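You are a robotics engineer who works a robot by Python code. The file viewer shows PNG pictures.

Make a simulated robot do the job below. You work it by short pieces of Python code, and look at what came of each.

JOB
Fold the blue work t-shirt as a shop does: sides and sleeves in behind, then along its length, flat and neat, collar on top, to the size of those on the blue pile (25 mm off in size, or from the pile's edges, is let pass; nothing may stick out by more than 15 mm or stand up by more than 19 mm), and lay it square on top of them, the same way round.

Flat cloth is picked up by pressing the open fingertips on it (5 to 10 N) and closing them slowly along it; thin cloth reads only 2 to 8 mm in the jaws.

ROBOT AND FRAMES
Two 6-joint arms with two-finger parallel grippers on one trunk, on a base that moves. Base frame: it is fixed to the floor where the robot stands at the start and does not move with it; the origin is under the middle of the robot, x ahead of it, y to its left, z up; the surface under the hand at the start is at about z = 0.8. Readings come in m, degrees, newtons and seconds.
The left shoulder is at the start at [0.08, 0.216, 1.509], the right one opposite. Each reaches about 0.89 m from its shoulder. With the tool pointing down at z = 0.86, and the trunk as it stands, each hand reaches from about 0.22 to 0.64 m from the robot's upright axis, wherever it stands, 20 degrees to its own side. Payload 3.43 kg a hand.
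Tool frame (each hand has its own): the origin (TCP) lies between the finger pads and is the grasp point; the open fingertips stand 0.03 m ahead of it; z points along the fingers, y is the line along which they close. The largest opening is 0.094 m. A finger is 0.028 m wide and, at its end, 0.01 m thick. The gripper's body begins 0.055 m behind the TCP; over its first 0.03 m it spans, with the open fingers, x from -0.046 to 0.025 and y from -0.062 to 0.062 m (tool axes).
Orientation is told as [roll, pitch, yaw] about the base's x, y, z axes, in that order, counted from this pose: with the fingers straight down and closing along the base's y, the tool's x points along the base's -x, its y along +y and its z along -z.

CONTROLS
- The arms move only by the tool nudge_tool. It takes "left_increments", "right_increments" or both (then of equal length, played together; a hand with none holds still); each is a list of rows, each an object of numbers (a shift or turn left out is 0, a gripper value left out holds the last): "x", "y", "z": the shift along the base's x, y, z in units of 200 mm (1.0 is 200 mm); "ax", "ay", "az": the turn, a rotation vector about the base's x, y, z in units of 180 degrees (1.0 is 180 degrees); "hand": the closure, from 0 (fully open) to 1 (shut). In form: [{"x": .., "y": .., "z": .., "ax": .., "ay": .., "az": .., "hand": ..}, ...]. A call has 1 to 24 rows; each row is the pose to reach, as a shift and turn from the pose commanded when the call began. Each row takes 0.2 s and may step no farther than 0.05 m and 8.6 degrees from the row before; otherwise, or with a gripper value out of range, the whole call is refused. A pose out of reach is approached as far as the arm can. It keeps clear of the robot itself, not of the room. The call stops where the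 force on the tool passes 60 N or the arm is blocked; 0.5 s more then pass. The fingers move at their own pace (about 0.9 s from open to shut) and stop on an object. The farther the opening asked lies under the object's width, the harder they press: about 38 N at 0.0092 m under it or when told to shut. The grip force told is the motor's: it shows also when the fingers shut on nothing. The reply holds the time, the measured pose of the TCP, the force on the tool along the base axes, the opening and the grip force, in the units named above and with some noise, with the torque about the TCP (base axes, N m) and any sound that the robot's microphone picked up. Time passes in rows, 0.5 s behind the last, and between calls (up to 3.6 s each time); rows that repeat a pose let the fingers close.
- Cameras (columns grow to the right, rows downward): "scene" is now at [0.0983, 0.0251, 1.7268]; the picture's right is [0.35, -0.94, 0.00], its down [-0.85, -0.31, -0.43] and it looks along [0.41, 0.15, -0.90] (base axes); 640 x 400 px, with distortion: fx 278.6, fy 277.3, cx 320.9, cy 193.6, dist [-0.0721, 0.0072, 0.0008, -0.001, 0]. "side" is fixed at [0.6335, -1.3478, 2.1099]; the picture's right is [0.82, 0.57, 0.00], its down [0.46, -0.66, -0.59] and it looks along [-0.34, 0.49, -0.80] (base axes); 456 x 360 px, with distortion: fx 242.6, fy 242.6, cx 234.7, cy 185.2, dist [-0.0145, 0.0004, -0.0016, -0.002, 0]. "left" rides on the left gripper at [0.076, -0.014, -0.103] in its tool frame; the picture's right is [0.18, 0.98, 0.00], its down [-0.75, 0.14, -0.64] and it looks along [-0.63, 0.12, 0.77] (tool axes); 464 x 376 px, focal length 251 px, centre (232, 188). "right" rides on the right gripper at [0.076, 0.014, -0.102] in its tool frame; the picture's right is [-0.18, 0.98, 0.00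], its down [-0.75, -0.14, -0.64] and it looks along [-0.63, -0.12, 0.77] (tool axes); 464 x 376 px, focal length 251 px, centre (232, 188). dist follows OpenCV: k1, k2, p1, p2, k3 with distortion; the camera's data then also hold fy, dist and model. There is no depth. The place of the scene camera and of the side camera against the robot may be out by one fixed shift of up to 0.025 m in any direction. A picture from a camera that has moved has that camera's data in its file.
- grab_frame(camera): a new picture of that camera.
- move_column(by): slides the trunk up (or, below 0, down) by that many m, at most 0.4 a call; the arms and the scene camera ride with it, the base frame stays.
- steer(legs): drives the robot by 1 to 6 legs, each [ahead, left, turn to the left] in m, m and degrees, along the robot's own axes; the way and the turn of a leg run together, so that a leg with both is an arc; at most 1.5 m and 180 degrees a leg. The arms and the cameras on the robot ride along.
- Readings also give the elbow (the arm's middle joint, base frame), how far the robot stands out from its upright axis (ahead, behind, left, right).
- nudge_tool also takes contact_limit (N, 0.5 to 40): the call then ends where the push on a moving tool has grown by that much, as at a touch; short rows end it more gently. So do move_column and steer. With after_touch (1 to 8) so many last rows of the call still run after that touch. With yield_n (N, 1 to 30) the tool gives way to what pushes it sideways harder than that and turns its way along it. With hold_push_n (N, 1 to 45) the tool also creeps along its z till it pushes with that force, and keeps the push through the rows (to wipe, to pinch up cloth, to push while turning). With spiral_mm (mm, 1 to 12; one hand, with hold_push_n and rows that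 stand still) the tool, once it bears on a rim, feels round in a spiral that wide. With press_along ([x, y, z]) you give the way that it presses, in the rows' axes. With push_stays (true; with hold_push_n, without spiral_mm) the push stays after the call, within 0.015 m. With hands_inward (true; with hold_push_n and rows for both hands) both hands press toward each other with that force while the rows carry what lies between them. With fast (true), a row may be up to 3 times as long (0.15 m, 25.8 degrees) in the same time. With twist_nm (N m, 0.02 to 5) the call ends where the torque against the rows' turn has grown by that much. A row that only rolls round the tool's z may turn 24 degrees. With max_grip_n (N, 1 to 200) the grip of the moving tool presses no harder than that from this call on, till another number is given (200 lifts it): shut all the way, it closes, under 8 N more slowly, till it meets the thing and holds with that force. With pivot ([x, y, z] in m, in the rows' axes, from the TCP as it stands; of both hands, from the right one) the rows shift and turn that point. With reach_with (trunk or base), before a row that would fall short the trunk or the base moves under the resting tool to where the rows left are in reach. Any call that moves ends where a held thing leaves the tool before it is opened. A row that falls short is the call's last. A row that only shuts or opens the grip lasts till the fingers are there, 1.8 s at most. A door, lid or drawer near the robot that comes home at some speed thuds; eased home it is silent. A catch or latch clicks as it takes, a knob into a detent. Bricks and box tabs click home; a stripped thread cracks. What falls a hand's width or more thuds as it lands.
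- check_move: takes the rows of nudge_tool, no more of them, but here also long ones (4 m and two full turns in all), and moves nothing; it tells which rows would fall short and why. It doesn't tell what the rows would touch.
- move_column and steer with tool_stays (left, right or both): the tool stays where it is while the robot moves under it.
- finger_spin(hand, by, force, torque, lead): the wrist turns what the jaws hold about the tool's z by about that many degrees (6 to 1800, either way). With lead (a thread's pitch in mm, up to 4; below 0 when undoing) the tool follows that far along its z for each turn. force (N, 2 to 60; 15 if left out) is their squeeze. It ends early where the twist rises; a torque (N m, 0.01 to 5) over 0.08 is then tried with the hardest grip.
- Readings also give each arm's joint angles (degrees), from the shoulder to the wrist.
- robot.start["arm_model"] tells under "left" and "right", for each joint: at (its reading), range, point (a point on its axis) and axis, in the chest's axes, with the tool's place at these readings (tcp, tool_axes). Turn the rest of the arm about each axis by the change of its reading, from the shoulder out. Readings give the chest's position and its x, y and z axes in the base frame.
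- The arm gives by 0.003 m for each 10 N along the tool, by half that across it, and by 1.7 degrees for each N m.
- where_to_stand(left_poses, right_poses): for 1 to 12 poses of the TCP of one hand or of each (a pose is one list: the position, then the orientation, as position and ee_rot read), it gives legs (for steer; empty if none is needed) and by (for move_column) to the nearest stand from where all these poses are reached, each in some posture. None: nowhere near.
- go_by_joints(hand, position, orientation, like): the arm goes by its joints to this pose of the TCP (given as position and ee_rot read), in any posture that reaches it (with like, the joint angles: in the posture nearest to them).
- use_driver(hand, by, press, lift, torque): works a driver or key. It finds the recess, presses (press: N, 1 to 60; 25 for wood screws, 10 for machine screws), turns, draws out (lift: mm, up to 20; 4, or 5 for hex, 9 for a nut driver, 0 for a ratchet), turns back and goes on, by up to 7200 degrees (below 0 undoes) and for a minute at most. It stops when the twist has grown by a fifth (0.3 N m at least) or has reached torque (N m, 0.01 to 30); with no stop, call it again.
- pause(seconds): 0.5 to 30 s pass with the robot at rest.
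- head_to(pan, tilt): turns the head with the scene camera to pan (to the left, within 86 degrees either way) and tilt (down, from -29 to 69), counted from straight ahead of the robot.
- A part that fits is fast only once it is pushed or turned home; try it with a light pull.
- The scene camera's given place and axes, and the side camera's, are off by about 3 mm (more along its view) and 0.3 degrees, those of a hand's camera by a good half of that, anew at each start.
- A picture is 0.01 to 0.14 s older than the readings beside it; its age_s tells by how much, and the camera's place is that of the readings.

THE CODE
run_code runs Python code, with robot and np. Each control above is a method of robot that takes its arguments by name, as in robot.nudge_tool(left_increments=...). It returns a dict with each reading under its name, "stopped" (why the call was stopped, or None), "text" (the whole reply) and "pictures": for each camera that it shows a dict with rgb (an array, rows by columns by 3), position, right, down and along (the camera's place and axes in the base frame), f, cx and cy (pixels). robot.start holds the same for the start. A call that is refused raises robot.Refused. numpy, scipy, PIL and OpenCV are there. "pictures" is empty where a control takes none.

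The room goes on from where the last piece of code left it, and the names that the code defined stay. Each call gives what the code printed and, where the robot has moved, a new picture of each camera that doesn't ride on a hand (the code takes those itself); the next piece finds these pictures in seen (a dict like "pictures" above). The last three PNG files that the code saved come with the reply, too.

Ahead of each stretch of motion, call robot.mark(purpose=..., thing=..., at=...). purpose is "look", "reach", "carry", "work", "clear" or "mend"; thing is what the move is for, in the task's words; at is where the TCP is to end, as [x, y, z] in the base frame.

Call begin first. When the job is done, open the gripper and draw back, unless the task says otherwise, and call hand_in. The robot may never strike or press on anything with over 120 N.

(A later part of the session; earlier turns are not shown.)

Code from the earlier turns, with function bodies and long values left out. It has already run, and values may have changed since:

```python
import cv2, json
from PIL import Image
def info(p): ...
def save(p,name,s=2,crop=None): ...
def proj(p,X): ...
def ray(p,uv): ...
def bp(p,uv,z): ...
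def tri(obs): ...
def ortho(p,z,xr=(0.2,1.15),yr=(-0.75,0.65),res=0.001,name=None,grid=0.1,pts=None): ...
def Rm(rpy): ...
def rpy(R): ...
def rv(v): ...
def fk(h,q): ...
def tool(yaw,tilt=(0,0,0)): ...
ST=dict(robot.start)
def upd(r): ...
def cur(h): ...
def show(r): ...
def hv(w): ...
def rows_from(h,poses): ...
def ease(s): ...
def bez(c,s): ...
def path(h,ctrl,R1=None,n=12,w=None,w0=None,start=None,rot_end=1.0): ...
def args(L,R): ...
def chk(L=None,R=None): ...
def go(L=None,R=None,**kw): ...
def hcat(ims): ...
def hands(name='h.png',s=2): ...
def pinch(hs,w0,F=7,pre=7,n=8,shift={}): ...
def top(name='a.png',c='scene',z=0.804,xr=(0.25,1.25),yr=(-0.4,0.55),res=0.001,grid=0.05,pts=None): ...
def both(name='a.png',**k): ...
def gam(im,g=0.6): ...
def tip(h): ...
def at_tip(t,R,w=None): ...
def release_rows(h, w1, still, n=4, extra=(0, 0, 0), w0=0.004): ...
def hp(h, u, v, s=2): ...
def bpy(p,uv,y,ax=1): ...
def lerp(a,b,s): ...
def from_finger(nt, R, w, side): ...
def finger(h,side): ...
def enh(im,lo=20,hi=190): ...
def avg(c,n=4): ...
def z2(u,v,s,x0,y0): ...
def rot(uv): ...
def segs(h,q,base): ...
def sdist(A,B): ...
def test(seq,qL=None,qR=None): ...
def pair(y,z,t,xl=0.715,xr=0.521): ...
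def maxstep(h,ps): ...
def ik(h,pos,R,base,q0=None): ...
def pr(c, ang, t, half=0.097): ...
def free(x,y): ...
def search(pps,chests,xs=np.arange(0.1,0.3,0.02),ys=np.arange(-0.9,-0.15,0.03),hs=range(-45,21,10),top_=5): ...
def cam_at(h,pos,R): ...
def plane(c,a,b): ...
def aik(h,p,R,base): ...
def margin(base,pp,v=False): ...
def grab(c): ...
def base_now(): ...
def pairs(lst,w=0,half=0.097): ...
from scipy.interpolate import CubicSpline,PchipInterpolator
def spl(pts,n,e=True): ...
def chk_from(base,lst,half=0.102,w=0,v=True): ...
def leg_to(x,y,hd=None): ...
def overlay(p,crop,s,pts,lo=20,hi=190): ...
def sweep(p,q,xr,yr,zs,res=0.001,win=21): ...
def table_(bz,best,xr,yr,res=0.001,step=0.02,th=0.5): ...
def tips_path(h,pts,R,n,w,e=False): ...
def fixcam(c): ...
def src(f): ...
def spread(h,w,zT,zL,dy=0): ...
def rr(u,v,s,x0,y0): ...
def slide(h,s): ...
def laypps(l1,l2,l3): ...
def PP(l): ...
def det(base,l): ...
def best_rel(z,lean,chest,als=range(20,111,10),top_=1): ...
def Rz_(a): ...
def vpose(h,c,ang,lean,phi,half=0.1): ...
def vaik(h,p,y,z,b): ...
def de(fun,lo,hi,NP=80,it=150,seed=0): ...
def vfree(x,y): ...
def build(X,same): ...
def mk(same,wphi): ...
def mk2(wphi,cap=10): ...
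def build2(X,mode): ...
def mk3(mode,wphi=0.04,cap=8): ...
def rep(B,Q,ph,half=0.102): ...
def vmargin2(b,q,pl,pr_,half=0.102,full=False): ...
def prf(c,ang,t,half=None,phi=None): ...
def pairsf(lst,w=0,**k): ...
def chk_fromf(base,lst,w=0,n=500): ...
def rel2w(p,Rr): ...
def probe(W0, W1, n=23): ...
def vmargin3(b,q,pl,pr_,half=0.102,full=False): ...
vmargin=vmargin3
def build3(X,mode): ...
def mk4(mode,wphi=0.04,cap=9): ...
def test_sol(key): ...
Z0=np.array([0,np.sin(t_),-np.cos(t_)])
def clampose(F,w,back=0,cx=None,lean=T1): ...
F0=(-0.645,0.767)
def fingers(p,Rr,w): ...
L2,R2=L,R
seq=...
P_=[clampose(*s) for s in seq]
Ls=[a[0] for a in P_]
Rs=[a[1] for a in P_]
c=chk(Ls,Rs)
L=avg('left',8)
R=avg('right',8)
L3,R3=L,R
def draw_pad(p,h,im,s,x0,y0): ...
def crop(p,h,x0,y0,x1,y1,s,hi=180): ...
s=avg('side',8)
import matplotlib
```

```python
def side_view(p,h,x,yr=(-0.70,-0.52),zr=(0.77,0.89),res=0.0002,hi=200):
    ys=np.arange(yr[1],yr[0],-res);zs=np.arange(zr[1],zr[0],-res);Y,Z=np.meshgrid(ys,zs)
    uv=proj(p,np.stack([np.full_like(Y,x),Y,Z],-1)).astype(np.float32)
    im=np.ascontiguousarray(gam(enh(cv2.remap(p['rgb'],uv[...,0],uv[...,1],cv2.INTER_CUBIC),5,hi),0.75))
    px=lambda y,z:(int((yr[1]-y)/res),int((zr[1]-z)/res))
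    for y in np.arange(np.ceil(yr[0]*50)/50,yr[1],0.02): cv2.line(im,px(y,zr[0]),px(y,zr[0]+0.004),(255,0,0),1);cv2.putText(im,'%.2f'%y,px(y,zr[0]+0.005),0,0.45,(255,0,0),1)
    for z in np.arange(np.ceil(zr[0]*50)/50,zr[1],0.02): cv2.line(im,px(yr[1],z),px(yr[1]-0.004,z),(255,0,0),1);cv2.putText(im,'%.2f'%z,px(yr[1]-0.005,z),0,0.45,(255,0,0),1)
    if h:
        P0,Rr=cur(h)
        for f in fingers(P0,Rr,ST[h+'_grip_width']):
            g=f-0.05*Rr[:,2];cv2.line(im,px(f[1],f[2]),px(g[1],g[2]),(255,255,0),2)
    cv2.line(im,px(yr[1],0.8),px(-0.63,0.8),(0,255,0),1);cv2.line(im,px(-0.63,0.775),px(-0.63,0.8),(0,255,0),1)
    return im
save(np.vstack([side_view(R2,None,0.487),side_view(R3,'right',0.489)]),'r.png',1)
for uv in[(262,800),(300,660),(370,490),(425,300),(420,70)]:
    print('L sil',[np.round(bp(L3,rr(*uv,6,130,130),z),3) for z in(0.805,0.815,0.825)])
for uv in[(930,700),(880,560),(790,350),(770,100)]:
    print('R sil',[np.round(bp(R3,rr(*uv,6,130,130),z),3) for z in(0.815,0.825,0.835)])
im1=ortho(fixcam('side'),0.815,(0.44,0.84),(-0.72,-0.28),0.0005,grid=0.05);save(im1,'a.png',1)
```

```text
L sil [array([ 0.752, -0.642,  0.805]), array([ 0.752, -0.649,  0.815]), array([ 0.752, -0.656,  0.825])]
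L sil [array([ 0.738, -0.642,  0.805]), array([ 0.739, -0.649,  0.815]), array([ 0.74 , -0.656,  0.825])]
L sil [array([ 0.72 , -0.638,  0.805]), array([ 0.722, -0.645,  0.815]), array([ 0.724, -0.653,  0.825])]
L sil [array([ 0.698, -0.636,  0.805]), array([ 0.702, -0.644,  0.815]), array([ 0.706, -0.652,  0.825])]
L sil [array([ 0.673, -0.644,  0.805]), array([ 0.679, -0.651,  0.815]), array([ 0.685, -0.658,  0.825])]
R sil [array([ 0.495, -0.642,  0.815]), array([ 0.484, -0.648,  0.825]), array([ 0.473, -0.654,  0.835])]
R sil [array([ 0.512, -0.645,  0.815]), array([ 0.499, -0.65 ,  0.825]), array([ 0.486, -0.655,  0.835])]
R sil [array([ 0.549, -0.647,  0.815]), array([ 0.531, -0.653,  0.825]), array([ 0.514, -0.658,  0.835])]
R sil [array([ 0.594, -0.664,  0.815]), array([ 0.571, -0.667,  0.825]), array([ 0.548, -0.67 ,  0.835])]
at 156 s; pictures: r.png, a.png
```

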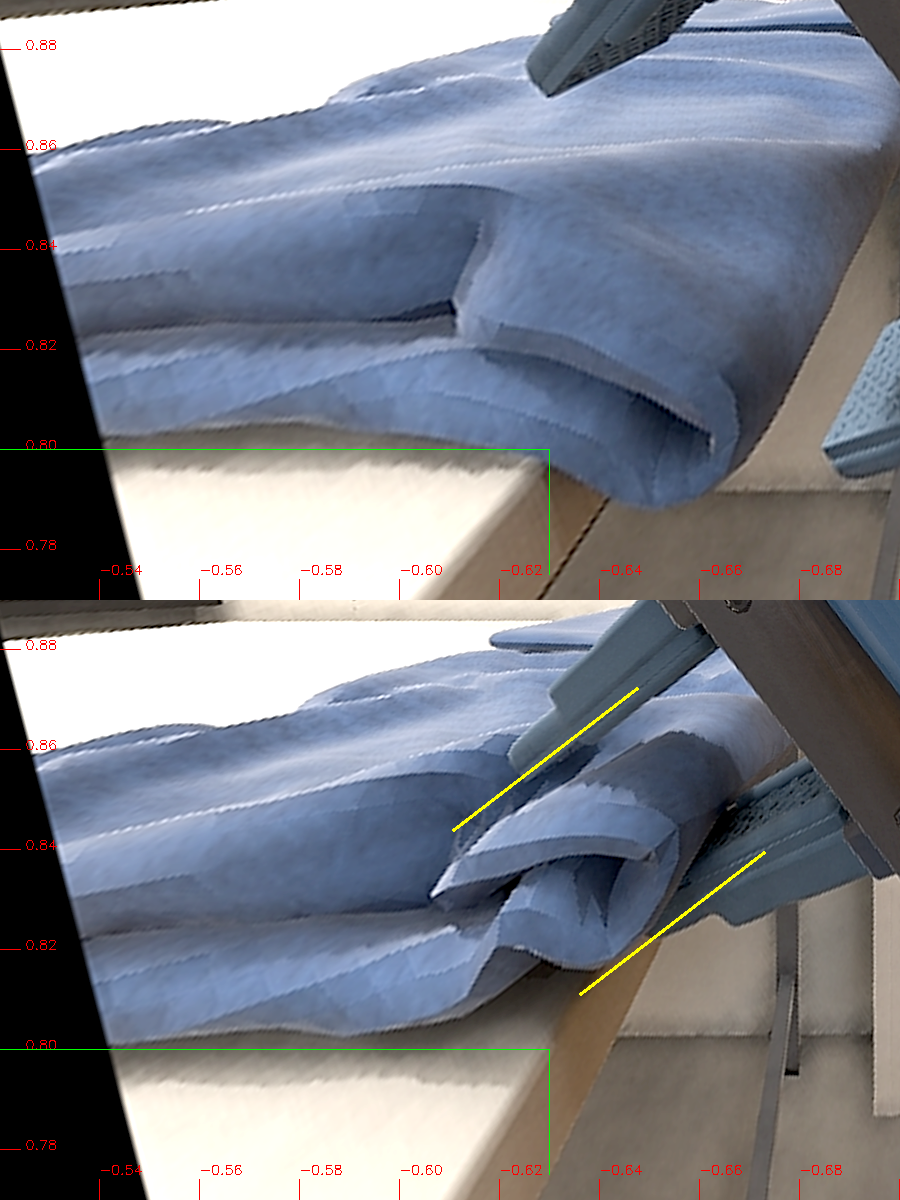

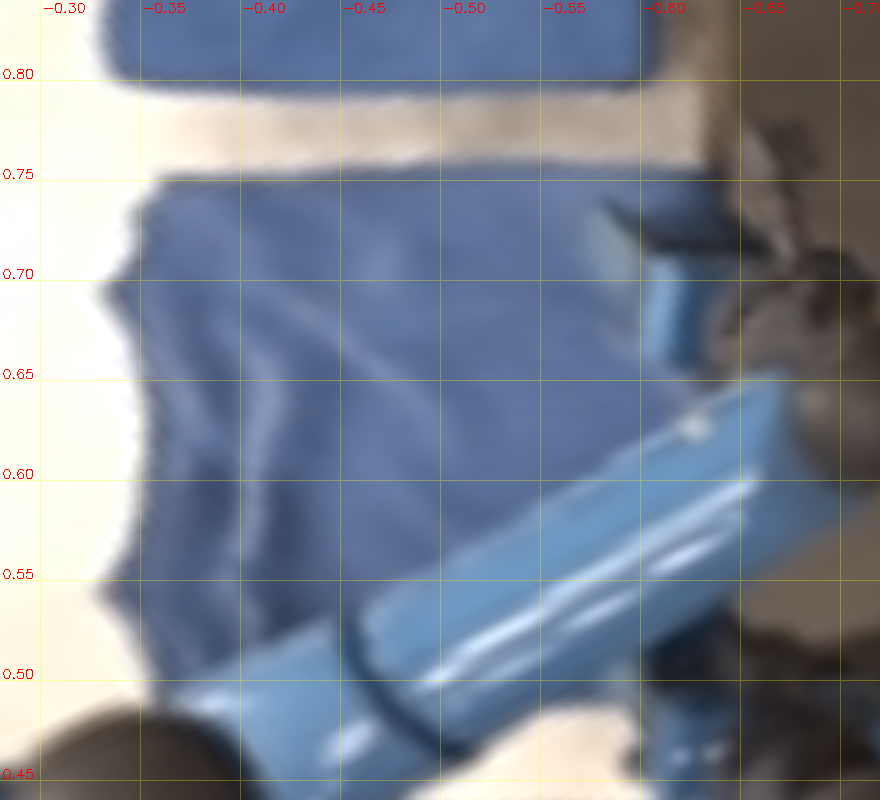

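```python
seq=[((-0.6365,0.811),0.035),((-0.637,0.812),0.026),((-0.6375,0.813),0.017),((-0.638,0.814),0.009),((-0.638,0.814),0.005),((-0.638,0.814),0.005),((-0.638,0.814),0.005)]
P_=[clampose(*s) for s in seq];ws=[0.035,0.026,0.017,0.009,0,0,0]
Ls=[(a[0][0],a[0][1],w) for a,w in zip(P_,ws)];Rs=[(a[1][0],a[1][1],w) for a,w in zip(P_,ws)]
robot.mark(purpose='reach',thing='folded end of the blue t-shirt',at=[float(v) for v in Rs[-1][0]])
r=go(Ls,Rs);hands()
L=avg('left',6);R=avg('right',6)
save(side_view(R,'right',0.489),'r.png',1)
```

```text
stopped None t 158.0 base [0.1282, -0.443, -50.4] chest [0.1279, -0.4432, 1.348]
left [0.7145, -0.658, 0.8331] [-54.4, 13.5, 162.2] F [1.0, -0.1, 0.8] w 0.0099 37.9 [-6.2, 33.8, 0.0, 41.2, -47.8, -104.0, -133.9]
right [0.5147, -0.6574, 0.8327] [53.9, -13.3, -17.8] F [-0.5, -1.4, 2.0] w 0.0104 36.1 [-29.1, 17.0, 0.0, 68.4, 55.3, -82.3, -16.5]
["left joints allow a turn about the tool's z of: [30.0, -300.0]", "right joints allow a turn about the tool's z of: [100.0, -150.0]"]
at 158 s; pictures: scene, side, h.png, r.png
```

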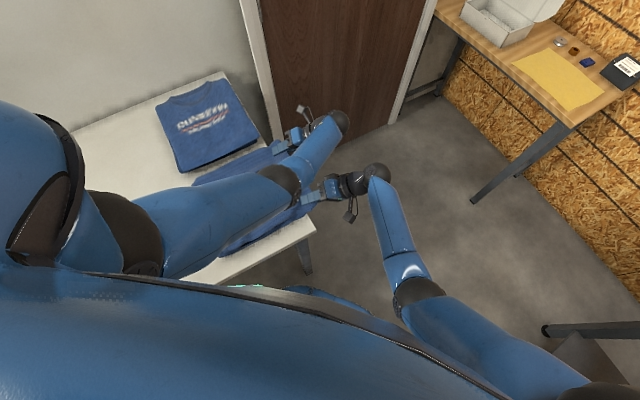

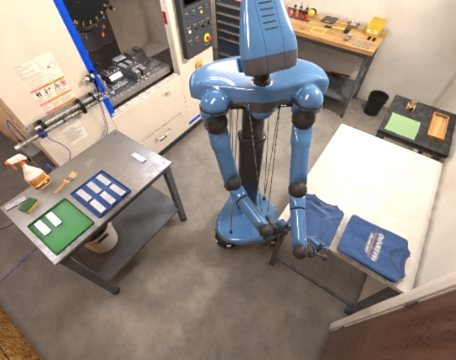

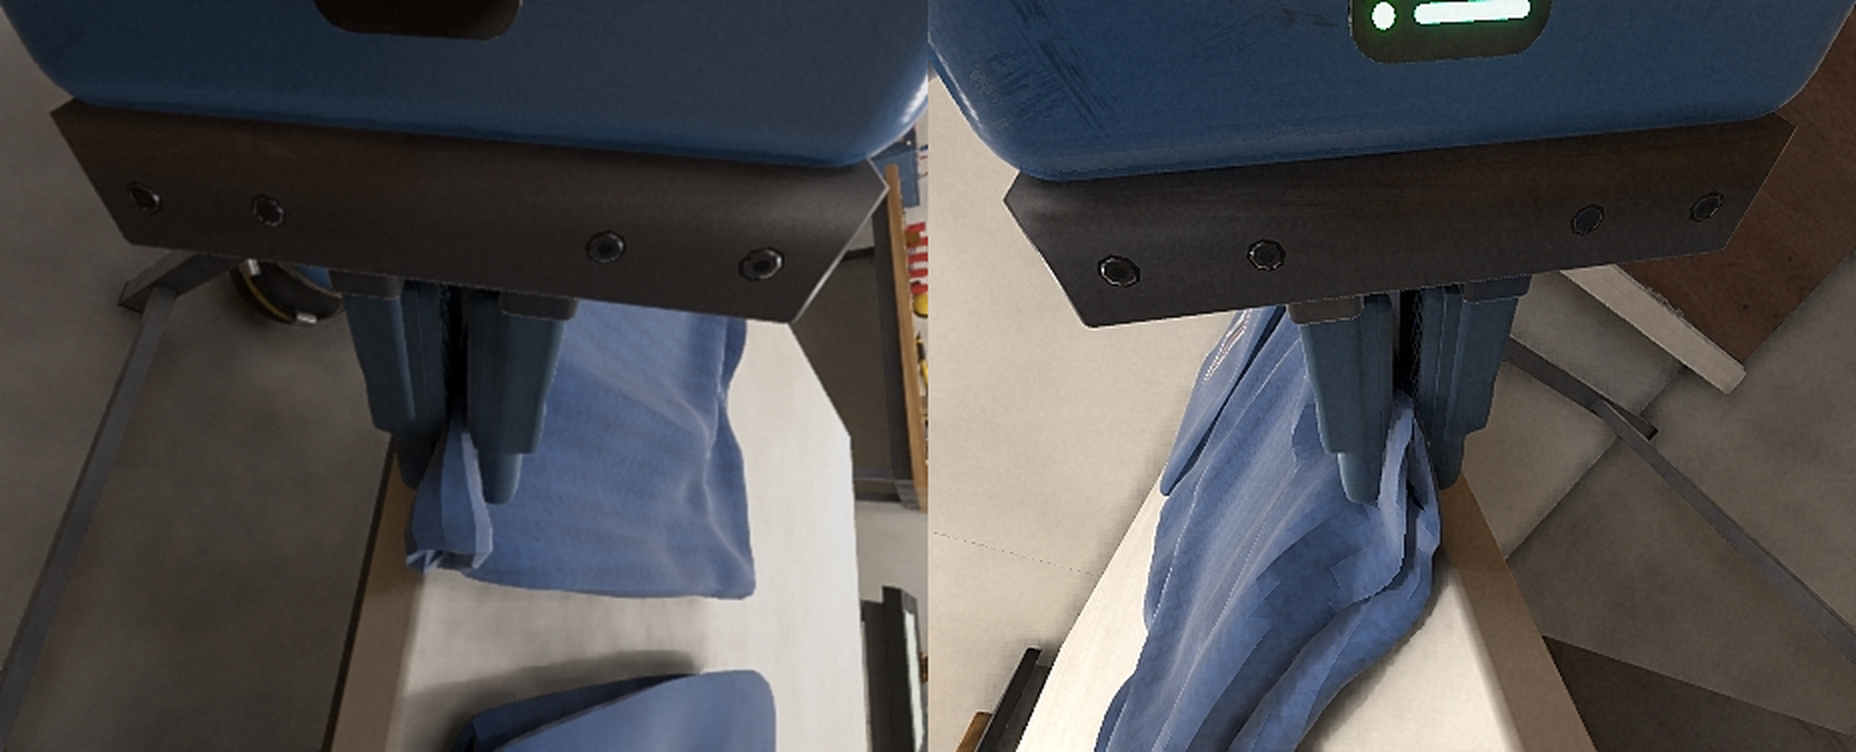

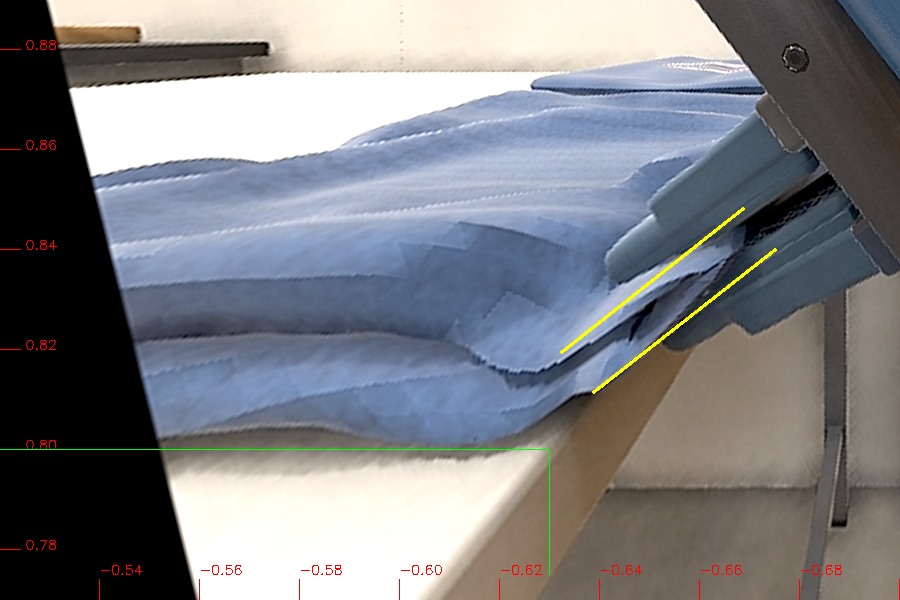

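```python
Image.fromarray(hcat([crop(L,'left',170,150,290,300,6,150),crop(R,'right',180,150,300,300,6,200)])).save('l.png')
def in_tool(p,h,uv,yy=0):
    P0,Rr=cur(h);d=ray(p,uv);o=p['position'];n=Rr[:,1];s=((P0+n*yy-o)@n)/(d@n);X=o+d*s
    return X
def on_u(p,uv,x): 
    X=bpy(p,uv,x,0);return np.round(X,4),'depth',round(float(-(X-(tip('left')+tip('right'))/2)@Z0),4)
print('L apex at finger',on_u(L,hp('left',458,412),0.728),'L corner',on_u(L,hp('left',450,552),0.757))
print('R apex',on_u(R,hp('right',1404,395),0.492))
print(tip('left'),tip('right'))
b=base_now();print(b)
W1=[[0.626,-0.635,0.816,0,52],[0.626,-0.635,0.835,0,38],[0.626,-0.636,0.862,0,19]]
Q=np.array([[*e[0],e[1],e[2]] for e in spl(W1,7)]);rep(np.tile(b,(len(Q),1)),Q,22,0.1)
W2=[[0.626,-0.636,1.02,0,19],[0.626,-0.634,1.07,0,1],[0.626,-0.668,1.125,0,-11],[0.640,-0.688,1.165,15,-27],[0.67,-0.70,1.21,36,-48],[0.69,-0.70,1.25,48,-62]]
Q=np.array([[*e[0],e[1],e[2]] for e in spl(W2,20,False)]);rep(np.tile([b[0],b[1],b[2],1.505],(len(Q),1)),Q,22,0.1)
```

```text
L apex at finger (array([ 0.728 , -0.687 ,  0.8608]), 'depth', 0.068) L corner (array([ 0.757 , -0.5648,  0.7514]), 'depth', -0.0956)
R apex (array([ 0.492 , -0.6672,  0.8414]), 'depth', 0.0405)
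[ 0.72583849 -0.63602095  0.81611883] [ 0.52598164 -0.63556373  0.8154982 ]
(0.1282, -0.443, -50.4, 1.348)
[0.626, -0.635, 0.82, 0.0, 48.672] [('Lj6', 10), ('gap', 20), ('Lreach', 20)]
[0.626, -0.635, 0.827, 0.0, 43.896] [('Lj6', 9), ('gap', 17), ('Rj6', 32)]
[0.626, -0.635, 0.835, 0.0, 38.281] [('Lj6', 9), ('gap', 15), ('Rj6', 31)]
[0.626, -0.635, 0.843, 0.0, 32.416] [('Lj6', 9), ('gap', 13), ('Rj6', 30)]
[0.626, -0.635, 0.851, 0.0, 26.872] [('Lj6', 10), ('gap', 12), ('Rj6', 29)]
[0.626, -0.636, 0.857, 0.0, 22.215] [('Lj6', 10), ('gap', 11), ('Rj1', 27)]
[0.626, -0.636, 0.862, 0.0, 19.0] [('gap', 11), ('Lj6', 11), ('Rj1', 24)]
[0.626, -0.635, 1.035, 0.0, 12.859] [('gap', 9), ('Lj6', 11), ('Rj1', 20)]
[0.626, -0.634, 1.05, 0.0, 7.276] [('gap', 8), ('Lj6', 11), ('Rj1', 15)]
[0.626, -0.634, 1.065, 0.0, 2.37] [('gap', 8), ('Lj6', 11), ('Rj1', 12)]
[0.626, -0.637, 1.081, 0.0, -1.74] [('gap', 8), ('Rj1', 9), ('Lj6', 10)]
[0.626, -0.648, 1.099, 0.0, -5.207] [('Rj1', 9), ('gap', 9), ('Lj6', 9)]
[0.626, -0.661, 1.115, 0.0, -8.485] [('Lj6', 9), ('Rj1', 9), ('gap', 10)]
[0.626, -0.67, 1.128, 0.124, -12.017] [('Rj1', 8), ('Lj6', 9), ('Rj6', 9)]
[0.628, -0.676, 1.139, 2.32, -15.763] [('Rj1', 8), ('Rj6', 9), ('Lj6', 9)]
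[0.632, -0.681, 1.148, 6.366, -19.592] [('Rj1', 9), ('Rj6', 10), ('Lj6', 10)]
[0.636, -0.685, 1.157, 11.089, -23.463] [('Rj1', 10), ('Rj6', 12), ('Lj6', 12)]
[0.64, -0.688, 1.166, 15.326, -27.337] [('Rj1', 11), ('Lj6', 14), ('Rj6', 14)]
[0.645, -0.691, 1.174, 19.2, -31.235] [('Rj1', 12), ('Lj6', 16), ('Rj6', 17)]
[0.651, -0.694, 1.182, 23.227, -35.172] [('Rj1', 14), ('Lj6', 19), ('Lj4', 19)]
[0.657, -0.697, 1.19, 27.284, -39.119] [('Rj1', 15), ('Lj4', 18), ('Lj6', 21)]
[0.663, -0.699, 1.199, 31.253, -43.048] [('Lj4', 16), ('Rj1', 17), ('Lj6', 25)]
[0.668, -0.7, 1.207, 35.01, -46.933] [('Lj4', 15), ('Rj1', 19), ('Lj6', 28)]
[0.674, -0.7, 1.217, 38.497, -50.757] [('Lj4', 13), ('Rj1', 20), ('Lj6', 30)]
[0.679, -0.7, 1.227, 41.818, -54.54] [('Lj4', 12), ('Rj1', 22), ('Lj6', 33)]
[0.685, -0.7, 1.238, 44.985, -58.286] [('Lj4', 11), ('Rj1', 24), ('Rj4', 34)]
[0.69, -0.7, 1.25, 48.0, -62.0] [('Lj4', 11), ('Rj1', 26), ('Rj4', 35)]
at 158 s; pictures: l.png
```

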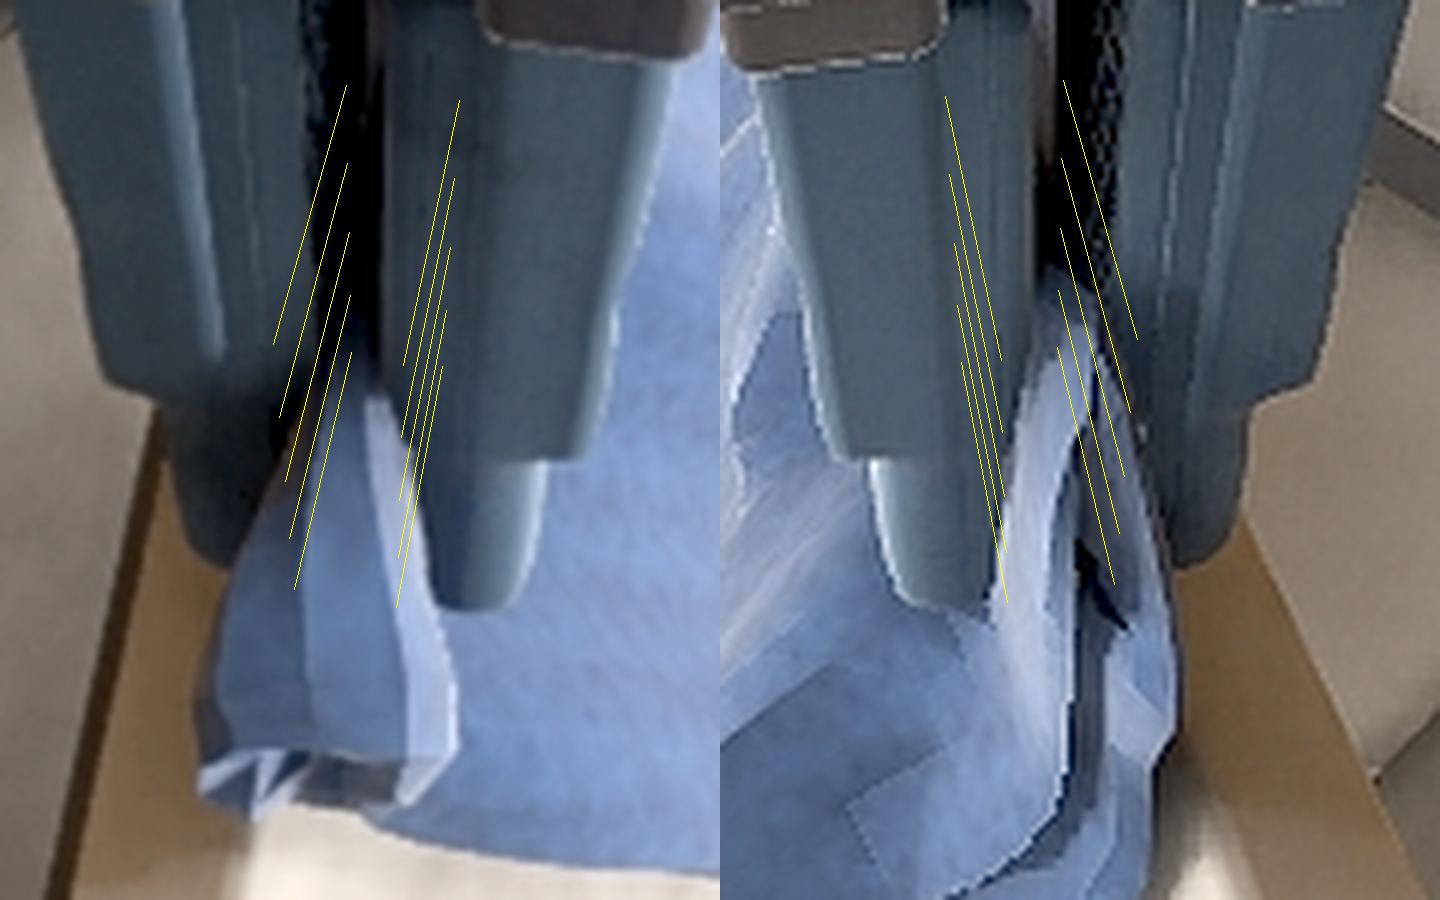

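```python
HALF=0.0995
Ls,Rs=pairsf(spl(W1,8),w=0)
print(maxstep('left',Ls),maxstep('right',Rs));c=chk(Ls,Rs)
if 'fall short' not in c['text']:
    robot.mark(purpose='carry',thing='folded blue t-shirt',at=[0.526,-0.645,1.045])
    r=go(Ls,Rs)
    if r['stopped'] is None:
        r=upd(robot.move_column(by=0.157));show(r)
    hands()
    s=avg('side',8);save(gam(enh(s['rgb'][150:270,255:375],10,220),0.8),'q.png',8)
    s=avg('scene',8);save(gam(enh(s['rgb'][60:280,140:400],10,200),0.8),'s.png',5)
```

```text
(np.float64(0.0088), np.float64(5.1)) (np.float64(0.0088), np.float64(5.1))
every row is in reach
stopped None t 160.1 base [0.1282, -0.443, -50.4] chest [0.1279, -0.4429, 1.348]
left [0.7139, -0.645, 0.8884] [-20.1, 21.0, 172.5] F [0.7, -1.2, -0.6] w 0.0096 37.7 [0.9, 15.6, 0.0, 91.7, -29.7, -104.0, -142.5]
right [0.5152, -0.6448, 0.8886] [20.5, -20.5, -7.7] F [-0.9, -0.4, 0.9] w 0.0101 34.3 [-41.6, 13.0, 0.0, 95.4, 20.8, -88.4, -1.5]
["left joints allow a turn about the tool's z of: [30.0, -310.0]", "right joints allow a turn about the tool's z of: [70.0, -170.0]"]
stopped None t 162.5 base [0.1281, -0.443, -50.4] chest [0.1279, -0.443, 1.5043]
left [0.7142, -0.6447, 1.0447] [-20.2, 21.0, 172.5] F [1.2, -0.5, 0.6] w 0.0096 37.4 [1.0, 15.7, 0.0, 91.6, -29.7, -104.0, -142.6]
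right [0.515, -0.6448, 1.0447] [20.6, -20.5, -7.8] F [0.1, -0.9, -0.1] w 0.0101 35.3 [-41.6, 13.0, 0.0, 95.4, 20.9, -88.3, -1.5]
at 163 s; pictures: scene, side, h.png, q.png, s.png
```

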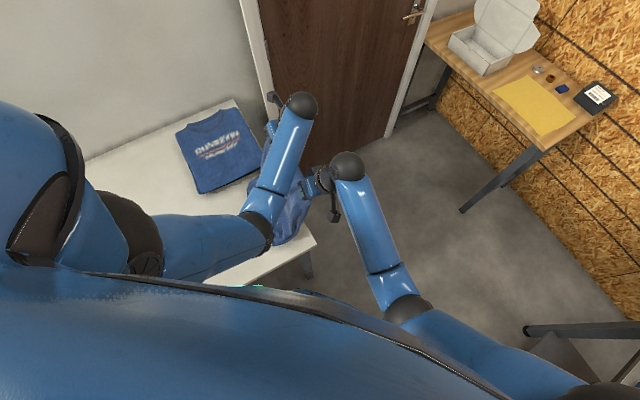

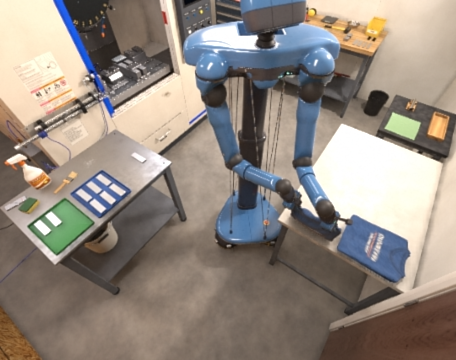

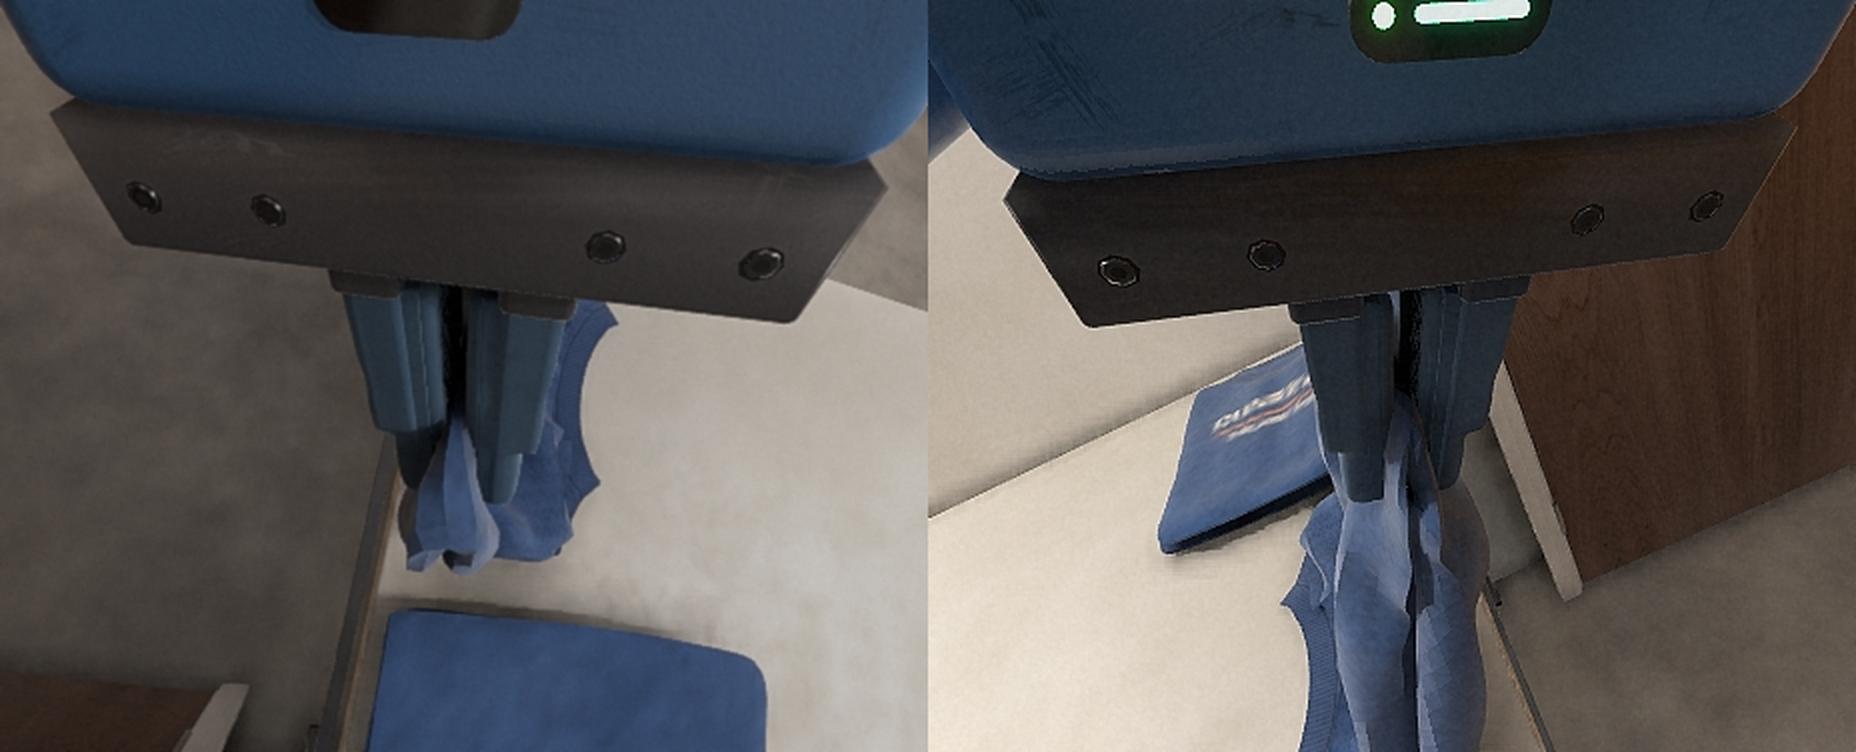

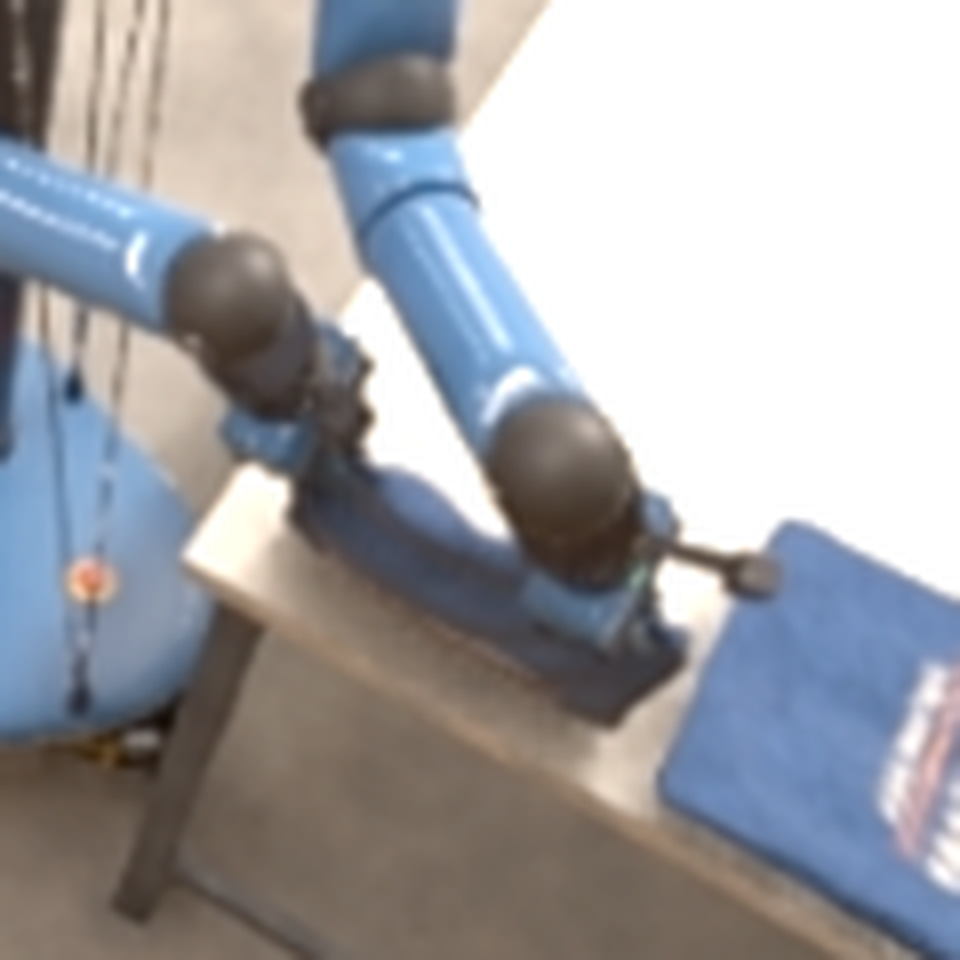

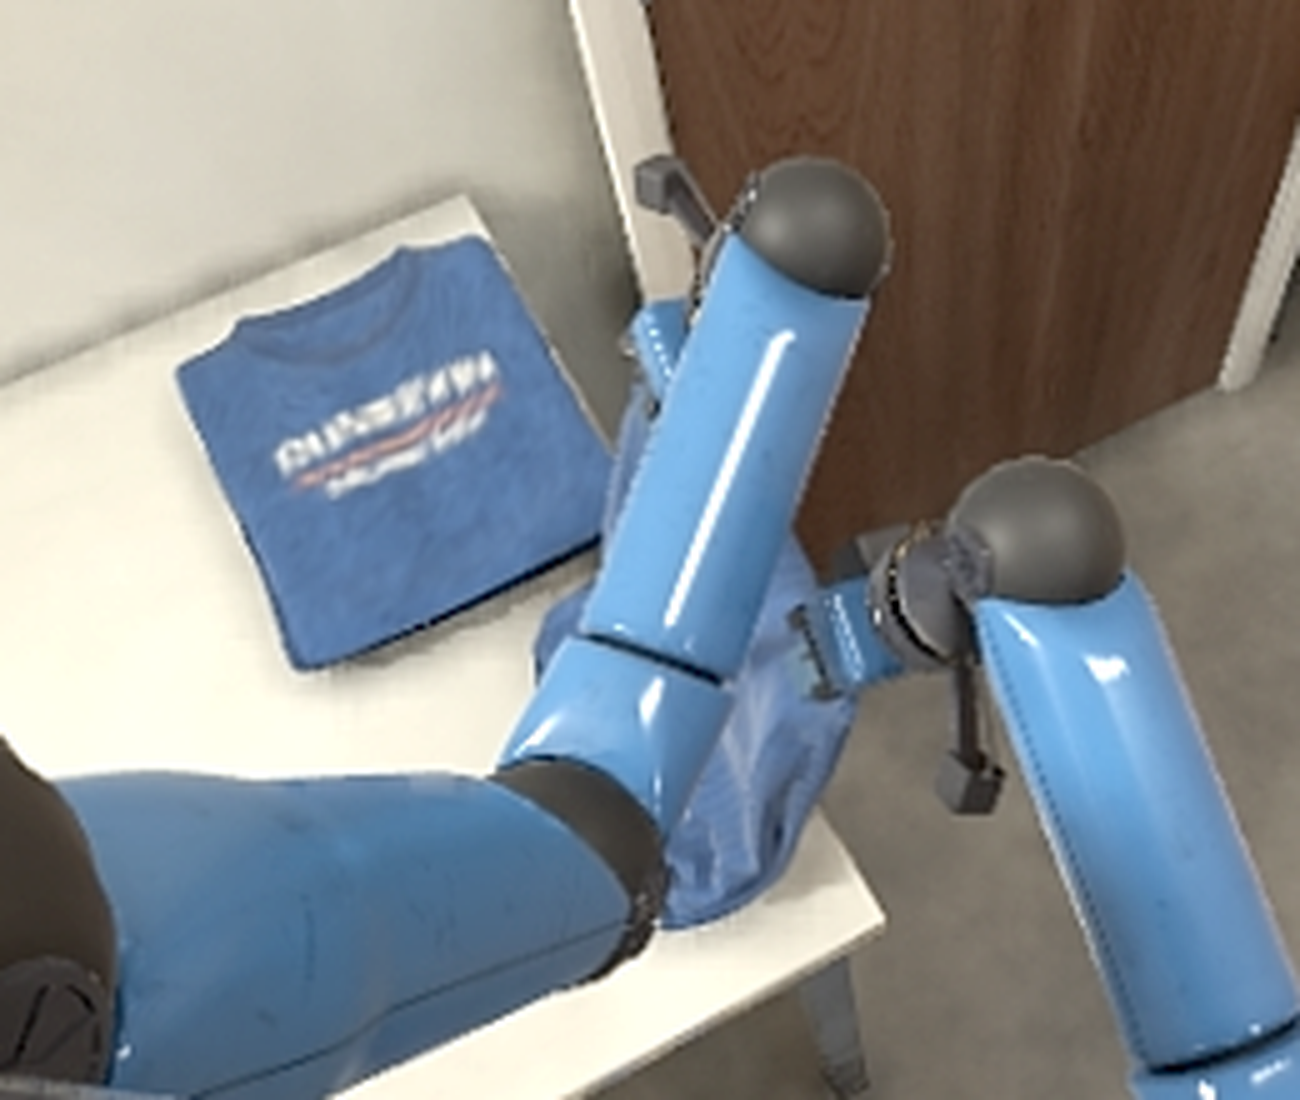

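```python
b=base_now();B2=(0.26,-0.316,-12.0,1.505)
def arc_pts(b0,b1,n=7):
    dth=np.radians(b1[2]-b0[2]);ch=np.array([b1[0]-b0[0],b1[1]-b0[1]]);out=[]
    for s in np.linspace(0,1,n):
        k=np.sin(s*dth/2)/np.sin(dth/2);a=(s-1)*dth/2
        d=k*np.array([ch[0]*np.cos(a)-ch[1]*np.sin(a),ch[0]*np.sin(a)+ch[1]*np.cos(a)])
        out.append([b0[0]+d[0],b0[1]+d[1],b0[2]+s*(b1[2]-b0[2]),b0[3]+s*(b1[3]-b0[3])])
    return np.array(out)
A=arc_pts(b,B2);print(np.round(A,3),np.round([np.hypot(0.467-a[0],-0.56-a[1]) for a in A],3))
def fq(X):
    Q=np.repeat(X[:,None,:],len(A),1);return vmargin(np.broadcast_to(A,(len(X),)+A.shape),Q,22,22,0.1).min(1)
for zlo in(1.19,1.25):
    x,f=de(fq,[0.6,-0.9,zlo,20,-75],[1.0,-0.4,zlo+0.01,90,-30],NP=40,it=80);print(np.round(x,3),f)
    rep(A,np.tile(x,(len(A),1)),22,0.1)
```

```text
[[  0.128  -0.443 -50.4     1.504]
 [  0.156  -0.428 -44.      1.504]
 [  0.181  -0.411 -37.6     1.505]
 [  0.205  -0.391 -31.2     1.505]
 [  0.226  -0.368 -24.8     1.505]
 [  0.244  -0.343 -18.4     1.505]
 [  0.26   -0.316 -12.      1.505]] [0.359 0.338 0.322 0.312 0.308 0.311 0.32 ]
[  0.86   -0.723   1.2    45.246 -42.842] 26.849275990570916
[0.86, -0.723, 1.2, 45.246, -42.842] [('Rj1', 27), ('Rreach', 27), ('Lj6', 35)]
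[0.86, -0.723, 1.2, 45.246, -42.842] [('Lj6', 34), ('Rj1', 38), ('gap', 43)]
[0.86, -0.723, 1.2, 45.246, -42.842] [('Lj6', 35), ('Rj6', 41), ('gap', 43)]
[0.86, -0.723, 1.2, 45.246, -42.842] [('Lj6', 36), ('Rj6', 36), ('gap', 43)]
[0.86, -0.723, 1.2, 45.246, -42.842] [('Rj6', 32), ('Lj6', 38), ('Rj4', 40)]
[0.86, -0.723, 1.2, 45.246, -42.842] [('Rj6', 29), ('Rj4', 34), ('Lj1', 40)]
[0.86, -0.723, 1.2, 45.246, -42.842] [('Lj1', 27), ('Rj6', 27), ('Lreach', 27)]
[  0.88   -0.741   1.26   45.23  -49.919] 27.238104640999836
[0.88, -0.741, 1.26, 45.23, -49.919] [('Rj1', 27), ('Rreach', 27), ('Lj6', 36)]
[0.88, -0.741, 1.26, 45.23, -49.919] [('Lj6', 36), ('Rj1', 39), ('gap', 43)]
[0.88, -0.741, 1.26, 45.23, -49.919] [('Lj6', 37), ('Rj6', 42), ('gap', 43)]
[0.88, -0.741, 1.26, 45.23, -49.919] [('Rj6', 37), ('Lj6', 38), ('gap', 43)]
[0.88, -0.741, 1.26, 45.23, -49.919] [('Rj6', 33), ('Rj4', 39), ('Lj6', 40)]
[0.88, -0.741, 1.26, 45.23, -49.919] [('Rj6', 30), ('Rj4', 33), ('Lj1', 40)]
[0.88, -0.741, 1.26, 45.23, -49.919] [('Lj1', 27), ('Lreach', 27), ('Rj6', 27)]
at 163 s; pictures: none, as the robot has not moved
```

```python
W2=[[0.626,-0.636,1.019,0,19],[0.626,-0.636,1.07,0,2],[0.626,-0.668,1.13,0,-12],[0.645,-0.685,1.185,14,-29],[0.725,-0.68,1.23,33,-44],[0.82,-0.665,1.25,48,-53]]
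def spl2(W,n,k=0.6):
    W=np.array(W,float);d=np.r_[0,np.cumsum(np.linalg.norm(np.diff(W[:,:3],axis=0),axis=1)+0.002*np.abs(np.diff(W[:,3:5],axis=0)).sum(1))];f=PchipInterpolator(d,W)
    return [(v[:3],v[3],v[4])+tuple(v[5:]) for v in(f(d[-1]*(k*ease(i/n)+(1-k)*i/n)) for i in range(1,n+1))]
lst=spl2(W2,24)
Q=np.array([[*e[0],e[1],e[2]] for e in lst]);m=vmargin(np.tile(b,(len(Q),1)),Q,22,22,0.1);print(np.round(m))
B2=(0.256,-0.312,-12.0,1.505);Bm=(0.175,-0.362,-31.2,1.505)
A=np.vstack([arc_pts(b,Bm,4),arc_pts(Bm,B2,4)]);print(np.round([np.hypot(0.467-a[0],-0.56-a[1]) for a in A],3),np.round(vmargin(A,np.tile(Q[-1],(len(A),1)),22,22,0.1)))
Ls,Rs=pairsf(lst,w=0)
print(maxstep('left',Ls),maxstep('right',Rs));c=chk(Ls,Rs)
```

```text
[10.  9.  8.  8.  8.  9.  8.  7.  6.  7.  8.  9.  9. 10. 11. 12. 13. 14.
 15. 16. 17. 18. 18. 19.]
[0.359 0.35  0.348 0.353 0.353 0.338 0.328 0.326] [19. 31. 35. 36. 36. 29. 20. 13.]
(np.float64(0.0193), np.float64(5.92)) (np.float64(0.0197), np.float64(5.92))
every row is in reach
at 163 s; pictures: scene, side
```

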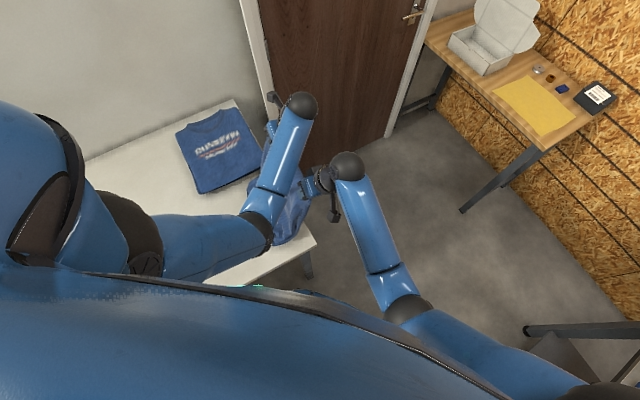

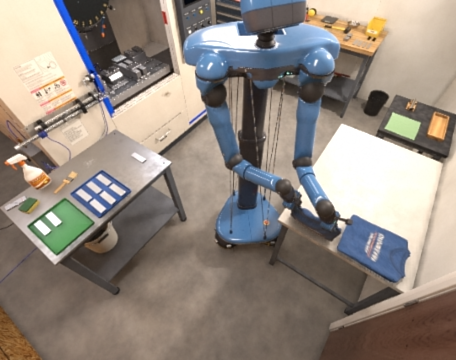

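```python
robot.mark(purpose='carry',thing='folded blue t-shirt',at=[float(v) for v in Rs[-1][0]])
r=go(Ls,Rs);hands()
s=avg('side',8);save(gam(enh(s['rgb'][150:290,260:420],10,220),0.8),'q.png',7)
s=avg('scene',8);save(gam(enh(s['rgb'][20:260,140:420],10,200),0.8),'s.png',5)
```

```text
stopped None t 168.9 base [0.1282, -0.443, -50.4] chest [0.1286, -0.4433, 1.5043]
left [0.8622, -0.5856, 1.2675] [55.3, 13.2, -114.2] F [-0.7, -1.2, -0.3] w 0.0093 35.7 [24.0, 18.6, 0.0, 118.8, -9.4, -81.7, -98.4]
right [0.7301, -0.7337, 1.2672] [-54.9, -12.9, 65.8] F [-2.7, -0.6, 0.0] w 0.0096 33.4 [-45.5, 40.3, 0.0, 80.5, -9.5, -65.5, -64.5]
["left joints allow a turn about the tool's z of: [70.0, -270.0]", "right joints allow a turn about the tool's z of: [230.0, -100.0]"]
at 170 s; pictures: scene, side, h.png, q.png, s.png
```

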